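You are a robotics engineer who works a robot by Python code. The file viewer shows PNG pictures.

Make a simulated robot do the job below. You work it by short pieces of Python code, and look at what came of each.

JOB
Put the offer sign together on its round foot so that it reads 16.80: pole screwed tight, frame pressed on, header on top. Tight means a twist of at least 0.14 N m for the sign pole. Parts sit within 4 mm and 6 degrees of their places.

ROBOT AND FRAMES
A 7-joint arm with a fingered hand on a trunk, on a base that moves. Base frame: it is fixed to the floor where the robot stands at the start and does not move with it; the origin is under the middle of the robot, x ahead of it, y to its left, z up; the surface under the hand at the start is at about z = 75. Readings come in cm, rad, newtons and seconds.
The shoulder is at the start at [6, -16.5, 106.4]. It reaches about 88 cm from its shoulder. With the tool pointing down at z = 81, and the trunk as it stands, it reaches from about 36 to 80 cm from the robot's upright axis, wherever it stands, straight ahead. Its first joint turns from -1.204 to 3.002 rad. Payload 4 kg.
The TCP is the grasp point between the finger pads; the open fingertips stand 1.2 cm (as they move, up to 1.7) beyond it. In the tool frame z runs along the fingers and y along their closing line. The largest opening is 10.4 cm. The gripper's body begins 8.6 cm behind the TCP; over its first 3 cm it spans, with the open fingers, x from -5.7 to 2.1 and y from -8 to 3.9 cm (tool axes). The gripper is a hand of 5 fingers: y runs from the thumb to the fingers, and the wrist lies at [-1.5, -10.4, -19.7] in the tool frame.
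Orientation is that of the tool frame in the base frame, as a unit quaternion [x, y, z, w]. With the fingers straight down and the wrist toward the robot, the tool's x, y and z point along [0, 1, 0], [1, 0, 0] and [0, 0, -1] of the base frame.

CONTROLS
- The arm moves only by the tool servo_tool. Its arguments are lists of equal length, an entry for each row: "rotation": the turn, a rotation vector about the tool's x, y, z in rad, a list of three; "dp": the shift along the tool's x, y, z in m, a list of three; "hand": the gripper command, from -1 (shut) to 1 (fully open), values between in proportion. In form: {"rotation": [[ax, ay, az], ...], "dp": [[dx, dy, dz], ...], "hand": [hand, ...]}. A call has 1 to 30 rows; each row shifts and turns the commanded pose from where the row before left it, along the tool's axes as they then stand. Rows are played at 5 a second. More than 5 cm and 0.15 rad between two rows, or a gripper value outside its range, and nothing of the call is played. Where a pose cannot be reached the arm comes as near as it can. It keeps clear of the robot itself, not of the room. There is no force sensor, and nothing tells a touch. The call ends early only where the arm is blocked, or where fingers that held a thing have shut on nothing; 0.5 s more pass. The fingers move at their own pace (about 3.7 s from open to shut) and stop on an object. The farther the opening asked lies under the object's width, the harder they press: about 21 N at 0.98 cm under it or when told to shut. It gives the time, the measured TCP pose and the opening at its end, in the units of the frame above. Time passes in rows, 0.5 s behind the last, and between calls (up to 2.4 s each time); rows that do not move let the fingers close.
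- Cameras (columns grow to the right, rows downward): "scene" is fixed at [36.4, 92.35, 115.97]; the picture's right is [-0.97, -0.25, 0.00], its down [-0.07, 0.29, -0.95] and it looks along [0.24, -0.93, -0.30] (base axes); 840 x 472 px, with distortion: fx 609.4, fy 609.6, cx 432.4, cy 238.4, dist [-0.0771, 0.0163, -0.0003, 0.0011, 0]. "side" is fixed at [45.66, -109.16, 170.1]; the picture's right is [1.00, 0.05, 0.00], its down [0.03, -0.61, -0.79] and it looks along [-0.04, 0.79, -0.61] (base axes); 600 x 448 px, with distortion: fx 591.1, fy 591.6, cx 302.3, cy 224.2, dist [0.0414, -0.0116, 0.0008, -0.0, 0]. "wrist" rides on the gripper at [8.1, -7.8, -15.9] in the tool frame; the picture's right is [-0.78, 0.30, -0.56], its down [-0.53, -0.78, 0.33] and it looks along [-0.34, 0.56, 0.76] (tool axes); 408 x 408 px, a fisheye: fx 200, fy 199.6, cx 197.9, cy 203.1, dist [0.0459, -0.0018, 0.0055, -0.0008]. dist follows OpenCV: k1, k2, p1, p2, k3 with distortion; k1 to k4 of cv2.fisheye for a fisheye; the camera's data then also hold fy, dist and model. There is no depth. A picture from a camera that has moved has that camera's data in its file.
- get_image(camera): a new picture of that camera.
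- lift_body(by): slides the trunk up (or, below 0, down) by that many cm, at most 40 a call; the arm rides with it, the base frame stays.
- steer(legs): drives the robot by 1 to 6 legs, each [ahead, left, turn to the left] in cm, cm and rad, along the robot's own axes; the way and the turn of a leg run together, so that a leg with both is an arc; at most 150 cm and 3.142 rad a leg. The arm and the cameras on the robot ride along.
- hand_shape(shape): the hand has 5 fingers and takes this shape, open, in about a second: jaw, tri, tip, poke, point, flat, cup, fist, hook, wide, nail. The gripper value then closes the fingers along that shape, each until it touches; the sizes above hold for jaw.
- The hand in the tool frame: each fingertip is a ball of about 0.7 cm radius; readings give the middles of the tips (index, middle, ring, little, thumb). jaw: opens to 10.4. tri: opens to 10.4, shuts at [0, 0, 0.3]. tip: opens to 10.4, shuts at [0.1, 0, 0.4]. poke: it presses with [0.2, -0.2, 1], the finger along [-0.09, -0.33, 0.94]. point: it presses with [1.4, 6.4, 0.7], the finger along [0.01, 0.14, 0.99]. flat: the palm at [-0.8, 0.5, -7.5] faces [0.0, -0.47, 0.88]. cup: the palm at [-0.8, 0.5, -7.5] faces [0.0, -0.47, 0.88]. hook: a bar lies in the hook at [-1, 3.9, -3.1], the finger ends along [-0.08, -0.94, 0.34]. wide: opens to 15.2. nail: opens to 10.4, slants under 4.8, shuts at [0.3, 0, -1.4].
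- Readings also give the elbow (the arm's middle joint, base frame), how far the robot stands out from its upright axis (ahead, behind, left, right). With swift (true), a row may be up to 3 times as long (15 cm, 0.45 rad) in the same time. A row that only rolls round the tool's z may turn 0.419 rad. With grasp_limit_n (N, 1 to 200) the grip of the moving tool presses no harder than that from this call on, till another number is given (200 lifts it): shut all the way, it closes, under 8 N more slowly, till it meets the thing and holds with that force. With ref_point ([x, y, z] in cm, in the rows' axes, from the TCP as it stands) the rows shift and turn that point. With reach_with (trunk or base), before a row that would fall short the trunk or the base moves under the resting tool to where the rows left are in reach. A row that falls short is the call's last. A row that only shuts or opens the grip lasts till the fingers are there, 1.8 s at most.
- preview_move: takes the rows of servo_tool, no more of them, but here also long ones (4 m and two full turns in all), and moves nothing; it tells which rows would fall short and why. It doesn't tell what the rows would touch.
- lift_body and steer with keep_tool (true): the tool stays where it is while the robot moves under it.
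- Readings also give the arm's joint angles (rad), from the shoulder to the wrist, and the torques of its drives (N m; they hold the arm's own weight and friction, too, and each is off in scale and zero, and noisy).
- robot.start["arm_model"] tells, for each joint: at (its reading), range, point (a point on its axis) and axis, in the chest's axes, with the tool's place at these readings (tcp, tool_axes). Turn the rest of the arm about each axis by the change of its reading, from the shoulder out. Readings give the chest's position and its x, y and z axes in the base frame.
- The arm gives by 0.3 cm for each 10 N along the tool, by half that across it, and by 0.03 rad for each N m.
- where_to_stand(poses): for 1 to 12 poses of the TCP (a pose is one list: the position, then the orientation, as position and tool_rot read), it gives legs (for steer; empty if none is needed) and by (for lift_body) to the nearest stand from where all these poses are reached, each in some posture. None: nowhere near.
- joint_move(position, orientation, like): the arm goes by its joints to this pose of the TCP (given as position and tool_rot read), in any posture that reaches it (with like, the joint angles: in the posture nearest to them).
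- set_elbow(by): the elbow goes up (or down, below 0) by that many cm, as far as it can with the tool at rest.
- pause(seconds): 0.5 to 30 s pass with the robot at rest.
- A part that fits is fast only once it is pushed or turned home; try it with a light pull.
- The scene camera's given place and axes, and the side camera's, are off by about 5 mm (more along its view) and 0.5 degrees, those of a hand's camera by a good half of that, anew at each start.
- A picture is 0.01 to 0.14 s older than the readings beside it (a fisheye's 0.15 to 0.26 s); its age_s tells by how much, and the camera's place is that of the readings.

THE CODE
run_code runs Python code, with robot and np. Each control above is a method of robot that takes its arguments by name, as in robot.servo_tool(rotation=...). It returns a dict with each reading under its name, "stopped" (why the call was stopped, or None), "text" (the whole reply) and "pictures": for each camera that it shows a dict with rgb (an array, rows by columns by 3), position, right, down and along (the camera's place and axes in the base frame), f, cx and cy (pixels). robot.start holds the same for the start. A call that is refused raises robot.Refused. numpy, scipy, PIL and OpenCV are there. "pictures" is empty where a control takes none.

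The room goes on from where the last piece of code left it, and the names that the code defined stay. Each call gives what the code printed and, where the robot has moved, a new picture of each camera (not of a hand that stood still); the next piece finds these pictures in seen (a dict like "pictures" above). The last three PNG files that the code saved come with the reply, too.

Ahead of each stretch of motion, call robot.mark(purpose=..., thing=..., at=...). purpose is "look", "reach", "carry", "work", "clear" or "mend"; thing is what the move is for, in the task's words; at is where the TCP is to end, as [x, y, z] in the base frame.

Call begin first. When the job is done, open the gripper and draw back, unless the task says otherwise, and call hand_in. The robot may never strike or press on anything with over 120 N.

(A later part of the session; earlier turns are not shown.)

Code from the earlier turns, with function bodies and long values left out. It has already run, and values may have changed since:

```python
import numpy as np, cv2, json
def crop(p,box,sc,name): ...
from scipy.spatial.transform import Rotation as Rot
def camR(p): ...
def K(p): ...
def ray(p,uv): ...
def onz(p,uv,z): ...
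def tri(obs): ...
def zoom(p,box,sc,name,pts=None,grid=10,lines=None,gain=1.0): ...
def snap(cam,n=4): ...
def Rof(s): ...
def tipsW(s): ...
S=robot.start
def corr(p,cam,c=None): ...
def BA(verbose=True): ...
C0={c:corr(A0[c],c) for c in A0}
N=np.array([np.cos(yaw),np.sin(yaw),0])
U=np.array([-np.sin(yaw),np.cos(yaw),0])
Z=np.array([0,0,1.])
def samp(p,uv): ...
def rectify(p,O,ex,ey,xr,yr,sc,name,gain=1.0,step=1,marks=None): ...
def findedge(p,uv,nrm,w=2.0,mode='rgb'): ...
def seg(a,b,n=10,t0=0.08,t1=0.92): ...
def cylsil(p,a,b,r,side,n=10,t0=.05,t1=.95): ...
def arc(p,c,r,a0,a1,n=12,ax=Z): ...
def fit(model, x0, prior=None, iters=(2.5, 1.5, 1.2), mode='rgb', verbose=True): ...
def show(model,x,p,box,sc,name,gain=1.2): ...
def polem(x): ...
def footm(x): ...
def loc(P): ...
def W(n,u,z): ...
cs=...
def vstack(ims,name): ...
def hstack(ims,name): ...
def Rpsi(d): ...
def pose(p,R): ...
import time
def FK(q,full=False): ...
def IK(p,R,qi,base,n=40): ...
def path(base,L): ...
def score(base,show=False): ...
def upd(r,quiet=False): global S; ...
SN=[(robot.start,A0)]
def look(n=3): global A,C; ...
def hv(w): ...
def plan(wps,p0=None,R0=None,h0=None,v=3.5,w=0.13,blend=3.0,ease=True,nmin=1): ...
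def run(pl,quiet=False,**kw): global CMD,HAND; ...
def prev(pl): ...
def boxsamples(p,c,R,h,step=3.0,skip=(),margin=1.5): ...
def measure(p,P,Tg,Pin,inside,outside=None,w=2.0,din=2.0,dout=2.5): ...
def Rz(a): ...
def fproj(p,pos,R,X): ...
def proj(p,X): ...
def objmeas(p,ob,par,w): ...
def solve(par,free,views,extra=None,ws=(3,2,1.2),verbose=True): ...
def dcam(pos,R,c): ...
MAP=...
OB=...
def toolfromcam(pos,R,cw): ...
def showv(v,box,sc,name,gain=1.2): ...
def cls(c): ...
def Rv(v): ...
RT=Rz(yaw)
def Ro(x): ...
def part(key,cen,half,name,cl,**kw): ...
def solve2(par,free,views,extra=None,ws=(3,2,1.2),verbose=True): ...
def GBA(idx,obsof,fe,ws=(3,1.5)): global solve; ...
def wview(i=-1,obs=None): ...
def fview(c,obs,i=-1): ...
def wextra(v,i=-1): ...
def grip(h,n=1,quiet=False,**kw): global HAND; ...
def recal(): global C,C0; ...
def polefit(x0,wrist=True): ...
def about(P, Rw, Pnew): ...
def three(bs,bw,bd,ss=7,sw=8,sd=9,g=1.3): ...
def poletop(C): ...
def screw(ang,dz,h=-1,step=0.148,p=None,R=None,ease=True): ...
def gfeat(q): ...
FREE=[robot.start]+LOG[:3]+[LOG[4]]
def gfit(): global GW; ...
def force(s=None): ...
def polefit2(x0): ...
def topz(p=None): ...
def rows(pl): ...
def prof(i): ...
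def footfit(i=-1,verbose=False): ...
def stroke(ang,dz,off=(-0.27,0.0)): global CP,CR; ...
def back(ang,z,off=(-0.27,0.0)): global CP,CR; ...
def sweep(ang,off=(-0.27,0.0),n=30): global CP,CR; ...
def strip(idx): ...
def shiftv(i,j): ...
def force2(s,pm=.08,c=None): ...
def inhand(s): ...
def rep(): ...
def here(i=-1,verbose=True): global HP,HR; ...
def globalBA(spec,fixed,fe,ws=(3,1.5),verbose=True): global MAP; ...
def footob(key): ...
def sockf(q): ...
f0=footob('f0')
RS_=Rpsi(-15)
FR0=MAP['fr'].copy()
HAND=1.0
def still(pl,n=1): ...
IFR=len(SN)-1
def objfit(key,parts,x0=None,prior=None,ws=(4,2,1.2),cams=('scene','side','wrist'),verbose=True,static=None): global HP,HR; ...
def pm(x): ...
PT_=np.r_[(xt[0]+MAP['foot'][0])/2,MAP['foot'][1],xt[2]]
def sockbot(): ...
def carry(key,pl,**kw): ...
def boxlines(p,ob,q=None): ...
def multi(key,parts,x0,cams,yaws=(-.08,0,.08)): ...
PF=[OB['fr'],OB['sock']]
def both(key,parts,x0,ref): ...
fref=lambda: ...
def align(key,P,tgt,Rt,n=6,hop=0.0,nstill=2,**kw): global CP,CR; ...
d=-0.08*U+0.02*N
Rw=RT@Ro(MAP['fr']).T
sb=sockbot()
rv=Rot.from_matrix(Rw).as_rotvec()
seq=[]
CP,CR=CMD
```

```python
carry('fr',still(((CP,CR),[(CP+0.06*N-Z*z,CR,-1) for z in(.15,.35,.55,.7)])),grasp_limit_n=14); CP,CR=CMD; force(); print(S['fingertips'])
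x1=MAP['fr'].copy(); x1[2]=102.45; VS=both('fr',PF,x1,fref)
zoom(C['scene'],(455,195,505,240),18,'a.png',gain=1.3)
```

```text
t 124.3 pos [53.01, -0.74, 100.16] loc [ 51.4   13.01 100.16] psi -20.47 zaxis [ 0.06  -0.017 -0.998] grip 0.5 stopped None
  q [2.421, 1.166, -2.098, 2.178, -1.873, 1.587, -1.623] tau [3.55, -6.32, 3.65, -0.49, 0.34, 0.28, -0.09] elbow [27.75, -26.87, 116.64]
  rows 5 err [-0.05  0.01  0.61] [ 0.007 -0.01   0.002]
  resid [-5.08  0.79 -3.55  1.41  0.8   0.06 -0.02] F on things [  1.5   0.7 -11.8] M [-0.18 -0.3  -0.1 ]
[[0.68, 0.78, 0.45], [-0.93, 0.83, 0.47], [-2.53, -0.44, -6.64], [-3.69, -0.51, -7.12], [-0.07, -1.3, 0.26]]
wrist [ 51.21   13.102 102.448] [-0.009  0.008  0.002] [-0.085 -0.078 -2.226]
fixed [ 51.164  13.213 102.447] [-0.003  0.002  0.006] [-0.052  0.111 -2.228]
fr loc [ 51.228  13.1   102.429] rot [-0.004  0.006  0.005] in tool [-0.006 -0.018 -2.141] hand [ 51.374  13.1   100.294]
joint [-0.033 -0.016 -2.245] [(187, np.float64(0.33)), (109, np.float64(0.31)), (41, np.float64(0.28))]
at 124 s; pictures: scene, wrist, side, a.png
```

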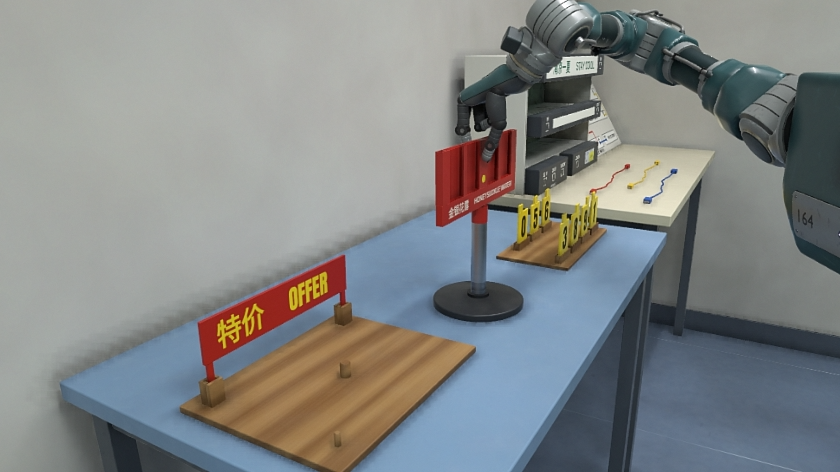

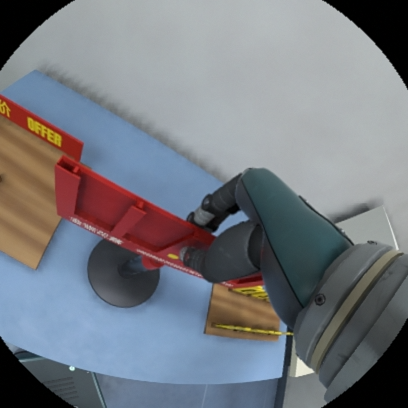

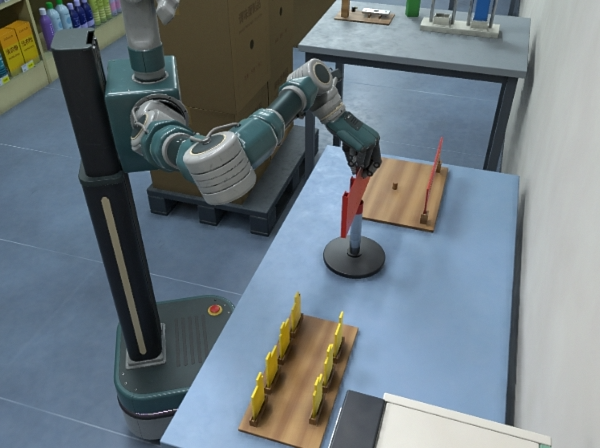

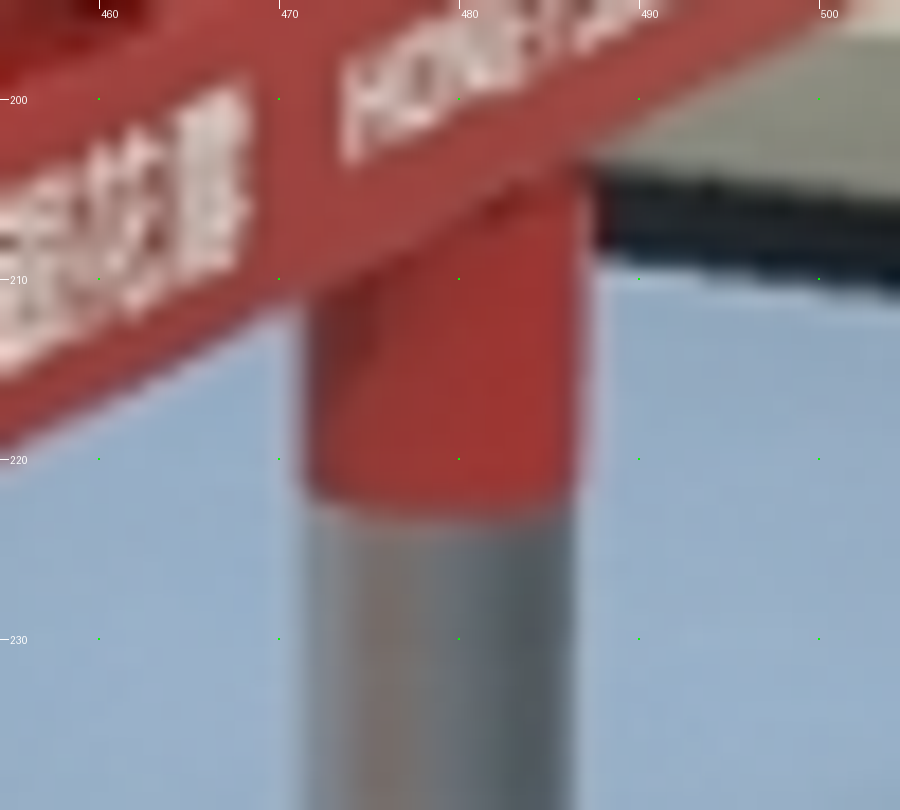

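```python
x1=MAP['fr'].copy()
run(still(((CP,CR),[(CP-Z*z,CR,-1) for z in(.2,.35)]))); CP,CR=CMD; force()
carry('fr',still(((CP,CR),[(CP+Z*z,CR,-1) for z in(.5,1.0,1.25,1.4)]))); CP,CR=CMD; force(); print(S['fingertips'])
VS=both('fr',PF,x1,fref); print(footfit())
zoom(C['scene'],(455,195,505,240),18,'a.png',gain=1.3)
```

```text
t 125.3 pos [53.07, -0.6, 99.96] loc [51.42 13.16 99.96] psi -20.47 zaxis [ 0.062 -0.015 -0.998] grip 0.51 stopped None
  q [2.417, 1.171, -2.098, 2.182, -1.878, 1.585, -1.621] tau [1.13, -6.37, 1.67, 0.08, 1.14, 0.51, -0.19] elbow [27.84, -26.7, 116.74]
  rows 3 err [0.01 0.15 0.76] [ 0.008 -0.011  0.002]
  resid [-7.46  0.74 -5.53  1.94  1.6   0.28 -0.11] F on things [  1.4   1.4 -16.8] M [-0.33 -0.07 -0.22]
t 126.4 pos [53.03, -0.79, 100.38] loc [ 51.43  12.96 100.38] psi -20.46 zaxis [ 0.05  -0.019 -0.999] grip 0.38 stopped None
  q [2.421, 1.168, -2.087, 2.176, -1.861, 1.599, -1.632] tau [10.98, -6.94, 9.29, -2.55, -1.6, 0.44, 0.02] elbow [27.74, -26.83, 116.93]
  rows 5 err [-0.03 -0.04 -0.22] [0.004 0.001 0.002]
  resid [ 2.34  0.18  2.05 -0.62 -1.1   0.24  0.07] F on things [-0.5 -2.   5.5] M [-0.03 -0.41 -0.01]
[[0.68, 0.78, 0.45], [-0.93, 0.83, 0.47], [-2.53, -0.44, -6.64], [-3.69, -0.51, -7.12], [0.04, -1.32, 0.31]]
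wrist [ 51.253  13.082 102.492] [-0.007  0.008  0.003] [-0.042 -0.064 -2.182]
fixed [ 51.155  13.161 102.451] [-0.001  0.002  0.006] [-0.052  0.091 -2.224]
fr loc [ 51.223  13.056 102.438] rot [-0.002  0.006  0.005] in tool [-0.038 -0.073 -2.092] hand [ 51.406  13.075 100.352]
joint [-0.035 -0.026 -2.237] [(184, np.float64(0.32)), (109, np.float64(0.29)), (41, np.float64(0.26))]
[52.811 -0.655]
at 126 s; pictures: scene, wrist, side, a.png
```

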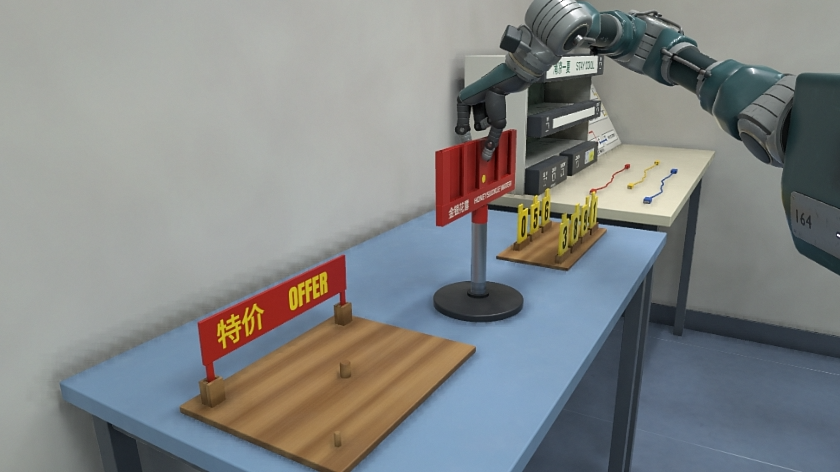

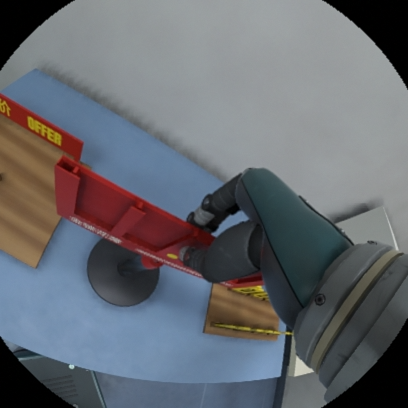

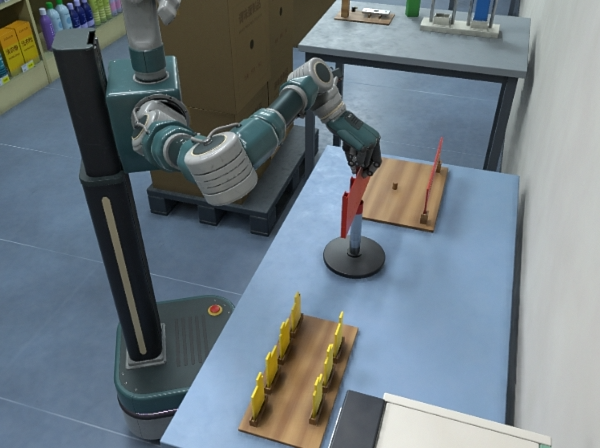

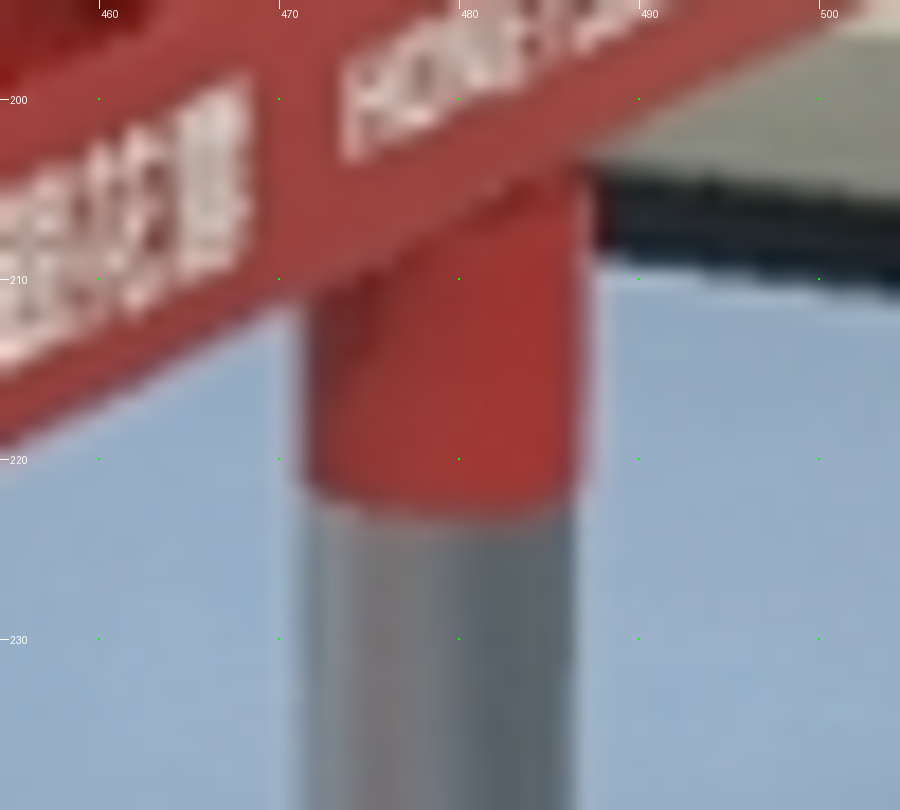

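```python
KP=[([35,-44.5,84.8],-15),([35,-44.5,100],-15),([45,-45,84.8],-15),([45,-45,100],-15),([38.2,-32.5,84.8],-15),([40,-28,114],-15),([50.4,-9.6,114],-15),([50.4,-9.6,103.5],-15),([55.2,8.3,114],-15),([55.2,9.3,103.5],-15)]
out=[]
for x in(-10,-7,-4):
    for y in(-6,-3,0,3,6):
        for th in(-.25,-.12,0,.12):
            for h in(106.4,116.4):
                m=score((x,y,th,h)); out.append((m.min(),x,y,th,h,m))
for h in(106.4,116.4):
    for o in sorted([o for o in out if o[4]==h],key=lambda o:-o[0])[:5]: print(round(o[0],2),o[1:5],o[5].round(2))
robot.mark(purpose='clear',thing='frame',at=[53,-.8,108])
pl=plan([(CP+Z*4,CR,hv(3.6)),(CP+Z*7,RS_,hv(3.6))],CP-Z*.25,CR,hv(3.6),v=2.2,blend=1)
run(((CP,CR),[(CP-Z*.25,CR,-1),(CP-Z*.25,CR,hv(3.6))]+pl[1]+[pl[1][-1]])); CP,CR=CMD; FREE.append(S); gfit(); look()
VS=objfit('fr',PF,x0=x1); ISIGN=len(SN)-1
```

```text
0.35 (-10, 0, 0, 106.4) [0.53 0.41 0.49 0.35 0.38 0.35 0.5  0.58 0.37 0.44]
0.29 (-4, 3, -0.12, 106.4) [0.47 0.32 0.43 0.3  0.29 0.35 0.51 0.59 0.43 0.46]
0.29 (-7, 3, -0.12, 106.4) [0.46 0.32 0.42 0.29 0.38 0.4  0.53 0.61 0.37 0.42]
0.28 (-7, 0, 0, 106.4) [0.45 0.41 0.51 0.37 0.28 0.3  0.48 0.56 0.44 0.49]
0.28 (-7, 0, -0.12, 106.4) [0.48 0.42 0.52 0.38 0.34 0.4  0.53 0.61 0.28 0.33]
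0.43 (-10, 0, 0, 116.4) [0.59 0.51 0.63 0.44 0.43 0.45 0.58 0.65 0.47 0.48]
0.38 (-10, -3, 0, 116.4) [0.52 0.46 0.7  0.54 0.4  0.45 0.58 0.64 0.38 0.39]
0.37 (-7, 3, -0.12, 116.4) [0.62 0.4  0.53 0.37 0.45 0.5  0.61 0.67 0.44 0.45]
0.36 (-4, 3, -0.12, 116.4) [0.56 0.41 0.56 0.38 0.36 0.43 0.59 0.59 0.48 0.48]
0.36 (-10, 0, 0.12, 116.4) [0.56 0.5  0.64 0.43 0.4  0.36 0.53 0.6  0.55 0.61]
t 130.0 pos [53.2, -0.67, 107.69] loc [ 51.56  13.12 107.69] psi -14.95 zaxis [ 0.007  0.001 -1.   ] grip 3.27 stopped None
  q [2.517, 1.127, -2.002, 2.018, -1.676, 1.642, -1.862] tau [8.17, -8.34, 7.35, -2.37, -0.76, 0.06, 0.01] elbow [26.89, -26.26, 118.9]
  rows 9 err [0.14 0.08 0.09] [ 0.001 -0.007  0.001]
w b1:30 -0.04/0.33 b2:38 -0.02/0.25 tb:43 0.17/0.25 foot:34 -0.18/0.13 fr:60 0.12/0.29 sock:8 -0.39/0.21
scene fr:93 -0.01/0.21 sock:20 -0.09/0.16
side fr:47 0.13/0.31 sock:7 -0.02/0.22
v [-0.0288, -0.0252, -0.1255, -0.0004, 0.0, -0.0033] sd [0.05, 0.034, 0.041, 0.001, 0.001, 0.001]
fr [52.8285, -0.5753, 102.436, -0.0022, 0.0017, 0.0062] sd [0.02, 0.035, 0.015, 0.002, 0.002, 0.001]
fr loc [ 51.177  13.117 102.436] rot [-0.002  0.002  0.006] in tool [-0.017 -0.366  5.285] hand [ 51.525  13.116 107.722]
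at 130 s; pictures: scene, wrist, side
```

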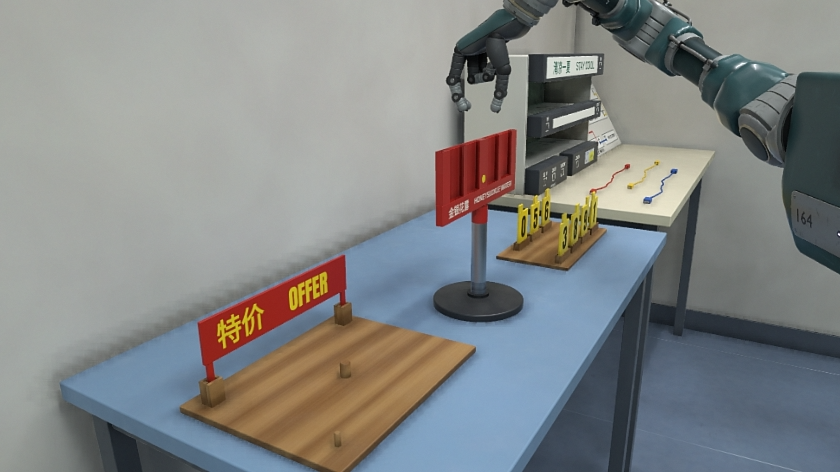

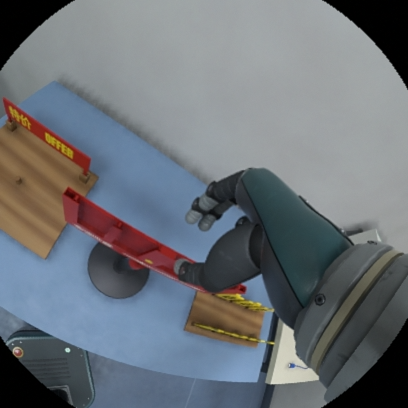

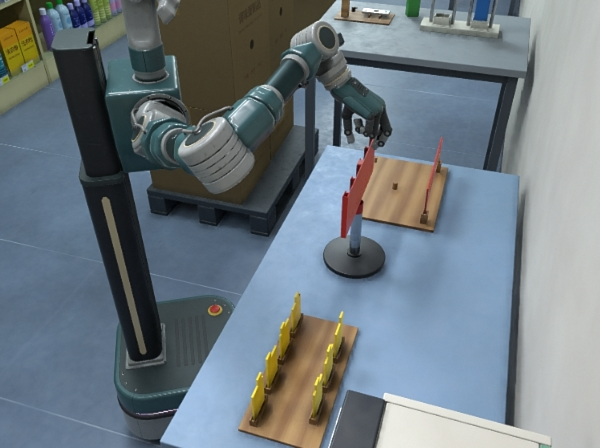

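```python
STATIC=['b1','b2','tb','foot','fr','hd']
robot.mark(purpose='reach',thing='digit card 1',at=[34.9,-44.5,84.8])
upd(robot.steer(legs=[[-10.8,-13.6,-0.247]])); print(S['robot x, y, heading'])
upd(robot.hand_shape(shape='tip')); HAND=1.0; print(S['fingertips']); FREE.append(S); gfit()
look(); here(); ICARD=len(SN)-1
zoom(C['wrist'],(70,190,270,340),6.5,'a.png')
```

```text
t 131.9 pos [39.0, -27.71, 107.53] loc [ 44.84 -16.67 107.53] psi -28.82 zaxis [ 0.005  0.003 -1.   ] grip 3.27 stopped None
  q [2.519, 1.129, -2.002, 2.019, -1.676, 1.642, -1.862] tau [8.18, -8.48, 7.38, -2.56, -0.71, -0.05, 0.0] elbow [7.37, -45.88, 119.2]
[-8.77, 0.58, 0.008]
t 132.8 pos [39.03, -27.68, 107.52] loc [ 44.86 -16.64 107.52] psi -28.82 zaxis [ 0.003  0.002 -1.   ] grip 9.8 stopped None
  q [2.517, 1.129, -2.002, 2.019, -1.676, 1.642, -1.861] tau [8.81, -7.68, 7.32, -2.39, -0.71, 0.05, -0.06] elbow [7.79, -46.55, 119.0]
[[0.08, 5.69, 0.24], [-0.81, -0.36, -4.34], [-2.54, -0.68, -5.6], [-3.72, -0.98, -6.16], [-0.01, -5.91, 0.19]]
here [ 39.079 -27.781 107.732] loc [ 44.938 -16.72  107.732] d [ 0.049 -0.101  0.212] psi -28.88 z [ 0.004 -0.001 -1.   ] n 123 rms 0.34 [0.049 0.042 0.043]
at 133 s; pictures: scene, wrist, side, a.png
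```

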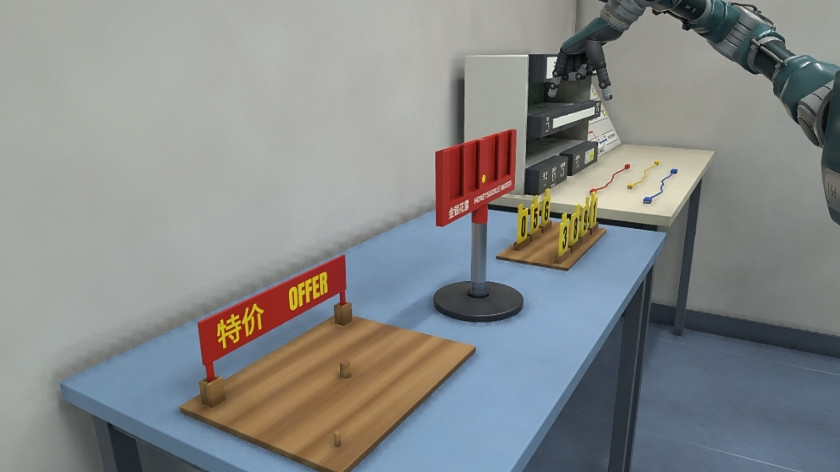

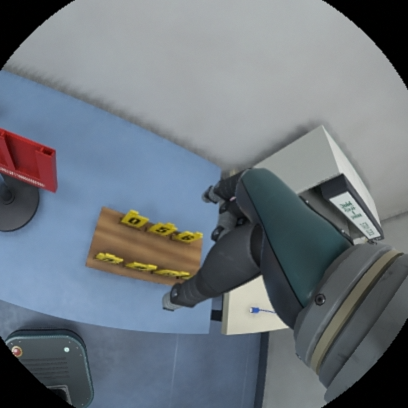

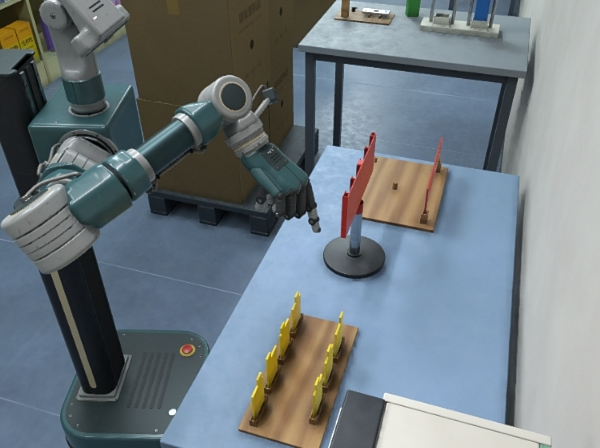

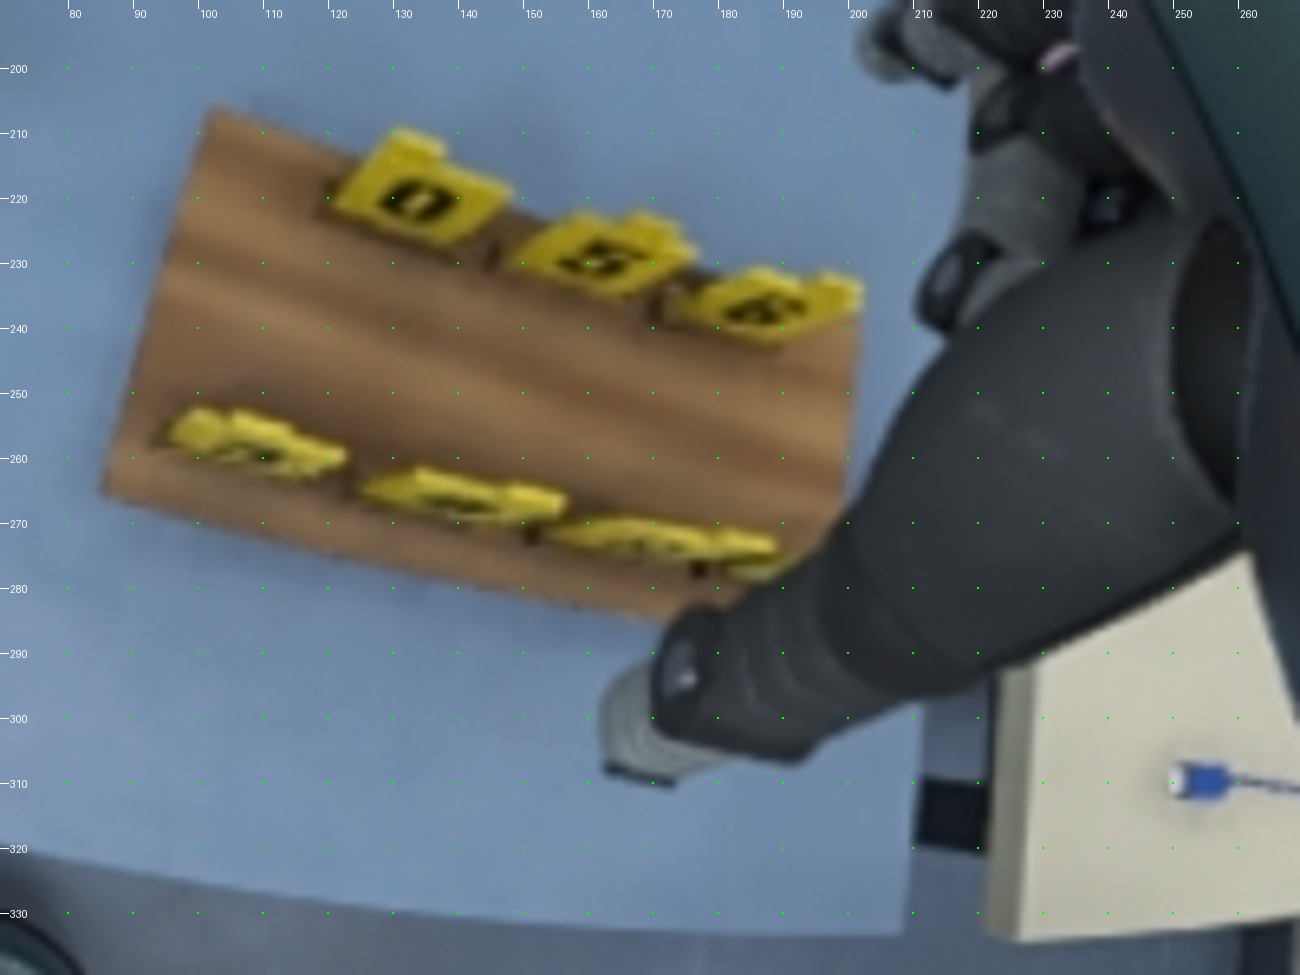

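```python
CU={3:(45.15,-13.3),8:(45.15,-20.5),9:(45.15,-27.7),1:(45.15,-34.9),0:(55.15,-16.9),5:(55.15,-24.1),6:(55.15,-31.3)}
MAP['cd']=np.array([.2,2.35,7.7,.9,1.7]); PC={}
def tabu(d,q=None): c=(q or MAP)['cd']; return (c[1]-c[3])*(1-2*d/9)
for d,(n_,u_) in CU.items():
    k='k%d'%d; MAP[k]=np.r_[W(n_,u_,76.0),0,0,0]
    body=part(k,lambda q:[0,0,q['cd'][2]/2],lambda q:q['cd'][:3]*[1,1,.5],k,'yellow',din=1.3,step=2.5,filt=lambda p,Q,e,d=d:~((Q[:,2]>.999)&(np.abs(Q[:,1]*MAP['cd'][1]-tabu(d))<1.1)))
    tab=part(k,lambda q,d=d:[0,tabu(d,q),q['cd'][2]+q['cd'][4]/2],lambda q:[q['cd'][0],q['cd'][3],q['cd'][4]/2],k+'t','yellow',din=1.3,step=1.5,filt=lambda p,Q,e:Q[:,2]>-.6)
    bodyh=dict(body,filt=lambda p,Q,e,f=body['filt']:f(p,Q,e)&(Q[:,2]>-.55))
    PC[d]=dict(free=[body,tab],held=[bodyh,tab])
cards=[o for d in CU for o in PC[d]['held']]
MAP['fr0']=FR0.copy()
fr0=part('fr0',lambda q:[0,0,-q['frd'][2]/2],lambda q:q['frd']*[1,1,.5],'fr0','red')
st=[OB[k] for k in('b1','b2','tb','hd')]; old=st+[fr0]; new=st+[OB['fr'],OB['sock'],OB['foot']]
SPEC={0:(1,old+[f0]+cards),1:(2,old+[f0]),2:(3,old+[f0]),3:(1,old+[f0]),4:(4,old+[f0]),23:(1,old+[OB['foot']]+cards),IFR:(1,old+[OB['foot']]),ISIGN:(1,new),ICARD:(1,new+cards)}
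FIX=[(0,old+[f0]),(ICARD,new+cards)]
FE=dict(fr0=[9,9,9,.01,.01,.03],fr=[9,9,9,.002,.002,.03],frd=None,hd=[9,9,9,.01,.03,.03],hdd=[.1,9,9],foot=None,f0=None,cd=[.05,.2,.3,.2,.3])
MAP['fr'][3:5]=0; MAP['sock'][:2]=0
for d in CU: FE['k%d'%d]=[.4,.4,0,0,.02,.01]
t=time.time(); V=globalBA(SPEC,FIX,FE,ws=(2.5,1.5,1.2)); print(time.time()-t); recal()
for d in CU: print(d,loc(MAP['k%d'%d][:3]),MAP['k%d'%d][3:])
print(loc(MAP['fr'][:3]),loc(np.r_[MAP['foot'][:2],0]),loc(np.r_[MAP['b2'][:2],0]))
showv(V[-1],(80,195,215,295),9,'a.png'); showv(V[3],(230,280,370,448),7,'b.png'); showv(V[2],(490,180,620,280),9,'c.png')
```

```text
scene0 b1:103 0.02/0.18 b2:43 0.14/0.31 tb:50 -0.33/0.44 hd:70 -0.00/0.17 fr0:106 -0.03/0.19 f0:52 0.07/0.21
side0 b1:56 -0.08/0.19 b2:63 0.20/0.50 tb:60 0.09/0.14 hd:37 0.04/0.46 fr0:50 0.10/0.29 f0:32 0.04/0.17
scene37 b1:137 -0.01/0.20 b2:41 0.11/0.27 tb:44 -0.39/0.45 hd:101 -0.05/0.12 fr:91 -0.03/0.21 sock:20 -0.08/0.14 foot:50 0.13/0.23 k3:3 -0.25/0.17 k3t:6 -0.24/0.38 k8:3 0.04/0.12 k8t:4 -0.01/0.09 k9:3 0.34/0.22 k9t:3 0.14/0.02 k1:3 0.01/0.11 k1t:3 -0.16/0.31 k0:12 0.04/0.07 k0t:5 -0.21/0.46 k5:9 -0.03/0.54 k5t:5 -0.08/0.25 k6:10 -0.10/0.19 k6t:5 -0.25/0.15
side37 b1:41 -0.04/0.17 b2:62 0.21/0.47 tb:53 0.11/0.15 hd:40 0.05/0.36 fr:56 0.12/0.26 sock:7 0.04/0.12 foot:30 0.04/0.12 k3:7 0.14/0.33 k3t:6 0.03/0.28 k8:7 -0.08/0.36 k8t:6 0.19/0.40 k9:9 -0.11/0.35 k9t:7 0.20/0.17 k1:11 0.13/0.20 k1t:8 0.23/0.30 k0:1 0.64/0.00 k0t:6 -0.16/0.54 k5:4 -0.02/0.21 k6:4 0.29/0.21
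w0 b1:63 -0.03/0.14 b2:38 0.01/0.15 tb:49 -0.01/0.18 hd:52 0.01/0.37 fr0:67 0.09/0.34 f0:36 -0.08/0.12 k3:5 -0.20/0.24 k9:2 0.38/0.58 k9t:1 0.11/0.00 k1:7 -0.38/0.36 k1t:1 0.18/0.00 k0:7 -0.28/0.32 k0t:3 0.14/0.15 k5:3 0.05/0.47 k5t:2 -0.07/0.22 k6:5 0.13/0.39 k6t:2 -0.53/0.38
w1 b1:36 0.03/0.23 b2:20 0.09/0.20 tb:45 -0.20/0.25 hd:14 0.23/0.26 fr0:26 -0.05/0.38 f0:36 0.11/0.12
w2 b1:78 0.00/0.10 b2:9 -0.03/0.09 tb:41 -0.07/0.32 fr0:20 0.12/0.27 f0:40 0.15/0.12
w3 b1:84 0.03/0.15 b2:2 -0.07/0.01 tb:42 -0.08/0.31 hd:9 0.24/0.16 fr0:10 0.03/0.22 f0:33 0.12/0.17
w4 b1:78 0.03/0.17 b2:29 0.19/0.24 tb:24 0.45/0.26 hd:71 0.18/0.15 fr0:75 -0.03/0.24 f0:44 -0.07/0.13
w23 b1:10 0.04/0.16 b2:37 0.11/0.26 tb:32 0.15/0.24 fr0:12 -0.02/0.17 foot:27 -0.09/0.17 k3:7 0.08/0.17 k3t:7 0.12/0.19 k8:7 0.18/0.33 k8t:3 -0.10/0.23 k9:1 0.29/0.00 k9t:2 -0.19/0.24 k1:5 0.50/0.33 k1t:3 -0.25/0.48 k0:7 -0.10/0.34 k0t:2 0.15/0.04 k5:3 0.27/0.10 k5t:4 -0.40/0.23 k6:6 -0.37/0.50
w24 b1:100 0.04/0.15 tb:26 0.17/0.09 hd:55 -0.03/0.12 fr0:59 0.03/0.29 foot:31 0.07/0.15
w36 b1:30 -0.03/0.31 b2:37 0.03/0.18 tb:43 0.11/0.24 hd:52 0.01/0.13 fr:58 0.08/0.29 sock:8 -0.46/0.14 foot:33 -0.16/0.12
w37 b2:48 -0.16/0.25 tb:27 0.07/0.18 fr:29 0.00/0.14 foot:19 -0.10/0.14 k3:7 -0.12/0.16 k3t:5 -0.06/0.10 k8:9 -0.05/0.11 k8t:3 0.08/0.04 k9:7 -0.12/0.14 k0:10 -0.12/0.23 k0t:4 -0.32/0.10 k5:11 -0.13/0.23 k5t:5 0.09/0.08 k6:7 -0.15/0.33 k6t:4 0.08/0.16
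zt [75.1702] sd [0.056]
zb [75.9949] sd [0.054]
yaw [-0.2631] sd [0.001]
b1 [65.6475, 28.055, 11.9902, 15.474] sd [0.043, 0.05, 0.016, 0.017]
b2 [42.2039, -36.049, 7.4731, 14.8878] sd [0.06, 0.067, 0.015, 0.026]
tb [58.9529, -6.3837, 28.4381, 53.8944] sd [0.046, 0.061, 0.0, 0.063]
fr0 [64.709, 28.2762, 89.1429, 0.0001, 0.0024, -0.0011] sd [0.042, 0.05, 0.052, 0.001, 0.002, 0.001]
fr [52.816, -0.6228, 102.3995, -0.0004, 0.0005, 0.0052] sd [0.038, 0.05, 0.052, 0.001, 0.002, 0.001]
frd [0.5476, 13.4906, 10.4312] sd [0.01, 0.018, 0.026]
hd [74.1416, 25.7603, 86.715, 0.0006, -0.0272, -0.0011] sd [0.046, 0.056, 0.054, 0.001, 0.005, 0.002]
hdd [0.1912, 13.4448, 5.4175] sd [0.017, 0.024, 0.038]
foot [52.8006, -0.6116, 7.4289, 1.1312] sd [0.041, 0.048, 0.013, 0.025]
f0 [50.8423, 0.3093] sd [0.041, 0.049]
cd [0.1726, 2.4159, 7.3622, 0.9764, 1.6356] sd [0.019, 0.05, 0.098, 0.074, 0.1]
k3 [40.1567, -24.4832, 76.0, 0.0, 0.0042, -0.0023] sd [0.082, 0.096, 0.0, 0.0, 0.009, 0.008]
k8 [38.2734, -31.5217, 76.0, 0.0, 0.0077, -0.0021] sd [0.088, 0.126, 0.0, 0.0, 0.011, 0.008]
k9 [36.3454, -38.6599, 76.0, 0.0, 0.0105, -0.0016] sd [0.092, 0.166, 0.0, 0.0, 0.011, 0.008]
k1 [34.5089, -45.5849, 76.0, 0.0, 0.007, -0.0012] sd [0.095, 0.156, 0.0, 0.0, 0.011, 0.008]
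k0 [48.9231, -30.547, 76.0, 0.0, 0.0001, 0.003] sd [0.082, 0.1, 0.0, 0.0, 0.01, 0.008]
k5 [46.9839, -37.4537, 76.0, 0.0, 0.0115, -0.0009] sd [0.086, 0.121, 0.0, 0.0, 0.01, 0.009]
k6 [45.149, -44.5443, 76.0, 0.0, 0.0075, 0.0008] sd [0.09, 0.176, 0.0, 0.0, 0.011, 0.009]
cscene [-0.2931, 0.2404, 0.6157, 0.0003, 0.0018, -0.0057] sd [0.084, 0.058, 0.095, 0.001, 0.001, 0.001]
cside [-0.0478, 0.052, -0.3953, 0.0033, 0.002, 0.0006] sd [0.142, 0.146, 0.172, 0.001, 0.001, 0.001]
cwrist [0.2422, -0.0901, 0.1042, -0.0007, -0.0007, 0.0012] sd [0.038, 0.036, 0.06, 0.001, 0.001, 0.001]
v0 [0.0727, 0.0575, 0.0132, -0.0009, 0.0018, 0.0002] sd [0.047, 0.046, 0.039, 0.001, 0.001, 0.001]
v1 [0.0574, 0.1492, 0.261, 0.0009, -0.001, -0.0007] sd [0.097, 0.087, 0.068, 0.002, 0.002, 0.001]
v2 [-0.1081, 0.03, 0.1189, -0.0021, 0.0007, -0.0] sd [0.099, 0.079, 0.07, 0.002, 0.002, 0.001]
v3 [-0.033, 0.0178, 0.0417, -0.0006, 0.0002, -0.0004] sd [0.049, 0.044, 0.042, 0.001, 0.001, 0.001]
v4 [0.1535, -0.0765, -0.059, -0.0013, 0.0009, 0.001] sd [0.066, 0.065, 0.045, 0.001, 0.002, 0.001]
v23 [0.0413, -0.0234, 0.0006, 0.0003, -0.0016, 0.0002] sd [0.05, 0.05, 0.042, 0.001, 0.001, 0.001]
v24 [-0.0972, 0.0649, -0.0625, 0.0006, 0.0009, 0.0007] sd [0.042, 0.038, 0.034, 0.001, 0.001, 0.001]
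v36 [-0.0292, 0.0067, -0.07, -0.0004, 0.0005, -0.0039] sd [0.045, 0.04, 0.041, 0.001, 0.001, 0.001]
v37 [-0.0127, -0.0321, -0.0081, -0.0016, 0.0012, 0.0011] sd [0.053, 0.05, 0.048, 0.001, 0.001, 0.001]
tool 0 [ 50.629  12.407 107.894] [-0.021  0.037  0.044] [-0.002 -0.001  0.001]
tool 1 [ 46.07   39.177 107.676] [ 0.14  -0.123 -0.124] [-0.002 -0.001  0.   ]
tool 2 [60.304 42.412 92.807] [ 0.234 -0.068 -0.143] [-0.001  0.002  0.   ]
tool 3 [59.855 42.126 86.276] [-0.015  0.046 -0.014] [0.    0.001 0.002]
tool 4 [50.978  0.291 90.06 ] [ 0.218 -0.079  0.22 ] [ 0.002 -0.001  0.001]
tool 23 [50.768  0.009 86.62 ] [ 0.028  0.009 -0.09 ] [-0.001  0.001 -0.001]
tool 24 [64.615 28.445 86.967] [-0.045  0.045  0.077] [-0.001  0.001  0.001]
tool 36 [ 53.161  -0.692 107.664] [-0.039 -0.022 -0.026] [ 0.002  0.003 -0.004]
tool 37 [ 39.051 -27.788 107.636] [ 0.021 -0.108  0.116] [-0.002  0.    -0.001]
37.43309950828552
here [ 39.055 -27.788 107.65 ] loc [ 44.916 -16.733 107.65 ] d [ 0.025 -0.108  0.13 ] psi -28.87 z [ 0.004 -0.    -1.   ] n 123 rms 0.21 [0.048 0.041 0.041]
3 [ 45.125 -13.256  76.   ] [ 0.     0.004 -0.002]
8 [ 45.128 -20.542  76.   ] [ 0.     0.008 -0.002]
9 [ 45.113 -27.936  76.   ] [ 0.     0.01  -0.002]
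1 [ 45.131 -35.1    76.   ] [ 0.     0.007 -0.001]
0 [ 55.162 -16.844  76.   ] [0.    0.    0.003]
5 [ 55.077 -24.017  76.   ] [ 0.     0.011 -0.001]
6 [ 55.14  -31.341  76.   ] [0.    0.007 0.001]
[ 51.178  13.068 102.399] [51.16  13.075  0.   ] [ 50.096 -23.898   0.   ]
at 133 s; pictures: a.png, b.png, c.png
```

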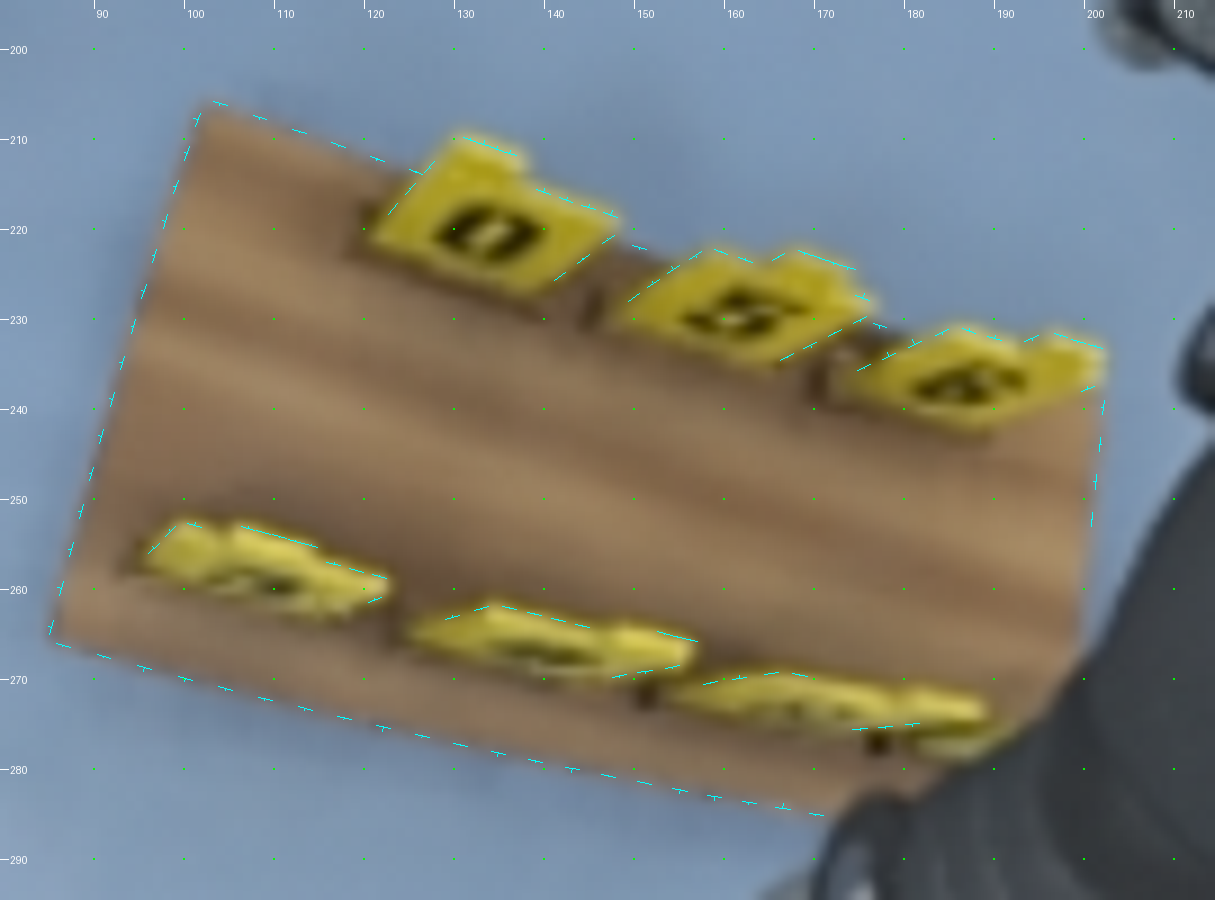

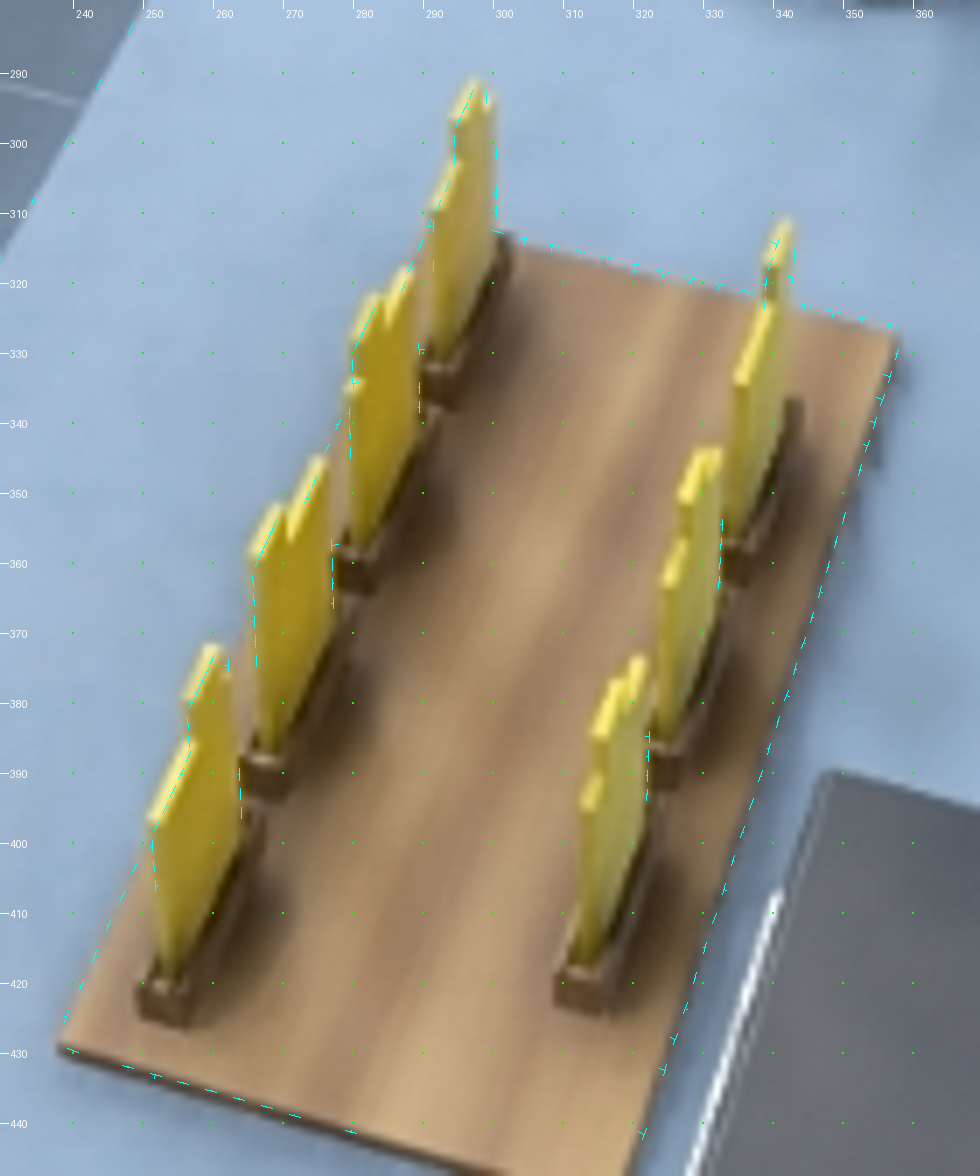

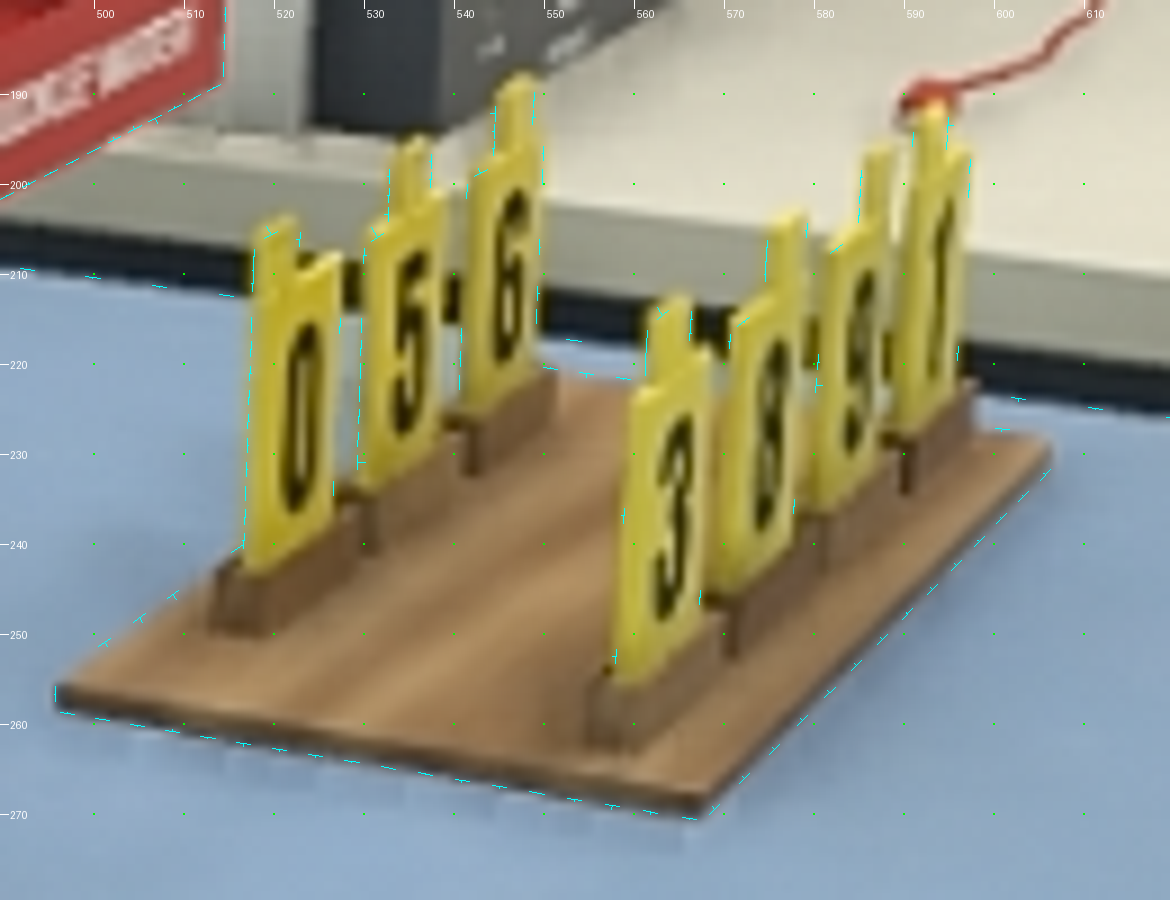

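```python
for k,(a,b) in cs.items():
    P,e=tri([(C0['scene'],a),(C0['side'],b)]); print(k,loc(P).round(2),e)
MAP['cd']=np.array([.2,2.4,7.6,.9,1.7]); MAP['k1'][:3]=W(45.15,-34.9,76)
def tabpt(d,z=8.85): k='k%d'%d; return MAP[k][:3]+Ro(MAP[k])@np.array([0,tabu(d),z])
pg=tabpt(1,9.1)
pl=still(plan([(pg+Z*6,RS_,hv(2.6)),(pg,RS_,hv(2.6))],HP,HR,hv(2.6),v=2.8,blend=3)); prev(pl)
run(pl); CP,CR=CMD; look(); here(); FREE.append(S); gfit(); print(S['fingertips'])
VS=objfit('k1',PC[1]['held'],prior=[.3,.3,0,0,.02,.01],ws=(2.5,1.5,1.2))
zoom(C['wrist'],(130,200,240,290),11,'a.png',lines=sum([boxlines(C['wrist'],o) for o in PC[1]['free']],[]))
zoom(C['wrist'],(40,170,240,300),6,'b.png'); zoom(C['side'],(215,330,305,440),9,'c.png')
```

```text
1sh [ 45.1  -37.23  83.62] [ 0.3 -0.   0.3  0. ]
1tabL [ 45.15 -33.25  85.53] [ 0.4 -0.   0.3  0. ]
1tabR [ 45.11 -34.72  85.4 ] [ 0.4 -0.   0.3  0. ]
6sh [ 55.14 -33.65  83.87] [ 0.1  0.   0.1 -0. ]
6shL [ 55.1  -29.04  83.86] [ 0.1  0.   0.1 -0. ]
6tabR [ 55.12 -32.62  85.41] [ 0.4  0.   0.3 -0. ]
8shL [ 45.16 -18.11  83.76] [0.3 0.  0.3 0. ]
8tabR [ 45.14 -22.3   85.29] [ 0.3 -0.   0.3  0. ]
0sh [ 55.16 -19.27  83.72] [ 0.4  0.1  0.4 -0. ]
0tabL [ 55.17 -14.48  85.31] [ 0.2  0.   0.2 -0. ]
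0tabR [ 55.13 -16.2   85.31] [ 0.2  0.   0.2 -0. ]
3sh [ 45.14 -15.61  83.66] [0.2 0.  0.2 0. ]
every row is in reach
fingertips at the last pose, as now bent (base frame): [[40.4, -45.7, 84.8], [34.3, -44.9, 89.8], [33.6, -46.4, 90.7], [33.1, -47.5, 91.3], [29.2, -42.6, 84.9]]
t 139.1 pos [34.89, -44.14, 84.97] loc [ 45.13 -33.61  84.97] psi -15.27 zaxis [-0.001  0.002 -1.   ] grip 2.35 stopped None
  q [2.204, 1.806, -2.15, 2.054, -2.037, 1.129, -2.519] tau [3.1, -8.75, 8.32, 1.71, -0.49, -0.24, 0.0] elbow [-6.76, -49.76, 102.28]
  rows 14 err [-0.05  0.15 -0.13] [ 0.002  0.001 -0.005]
here [ 34.911 -44.233  85.073] loc [ 45.17  -33.69   85.073] d [ 0.021 -0.093  0.103] psi -15.24 z [-0.002  0.001 -1.   ] n 94 rms 0.18 [0.042 0.039 0.027]
[[0.01, 1.97, 0.34], [-0.92, -0.41, -4.63], [-2.54, -0.68, -5.6], [-3.73, -0.8, -6.13], [0.03, -2.08, 0.32]]
w b2:70 0.01/0.19 tb:24 0.04/0.16 k1:7 -0.85/0.14 k1t:13 -0.05/0.16
scene k1:3 0.02/0.17 k1t:3 0.19/0.26
side k1:9 0.21/0.33
v [0.001, -0.0078, 0.0142, -0.0008, 0.0004, 0.0001] sd [0.042, 0.038, 0.027, 0.001, 0.001, 0.001]
k1 [34.5607, -45.3541, 76.0, 0.0, -0.0049, -0.002] sd [0.085, 0.063, 0.0, 0.0, 0.011, 0.008]
k1 loc [ 45.122 -34.864  76.   ] rot [ 0.    -0.005 -0.002] in tool [-1.173 -0.026  9.071] hand [ 45.168 -33.693  85.071]
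at 139 s; pictures: scene, wrist, side, a.png, b.png, c.png
```

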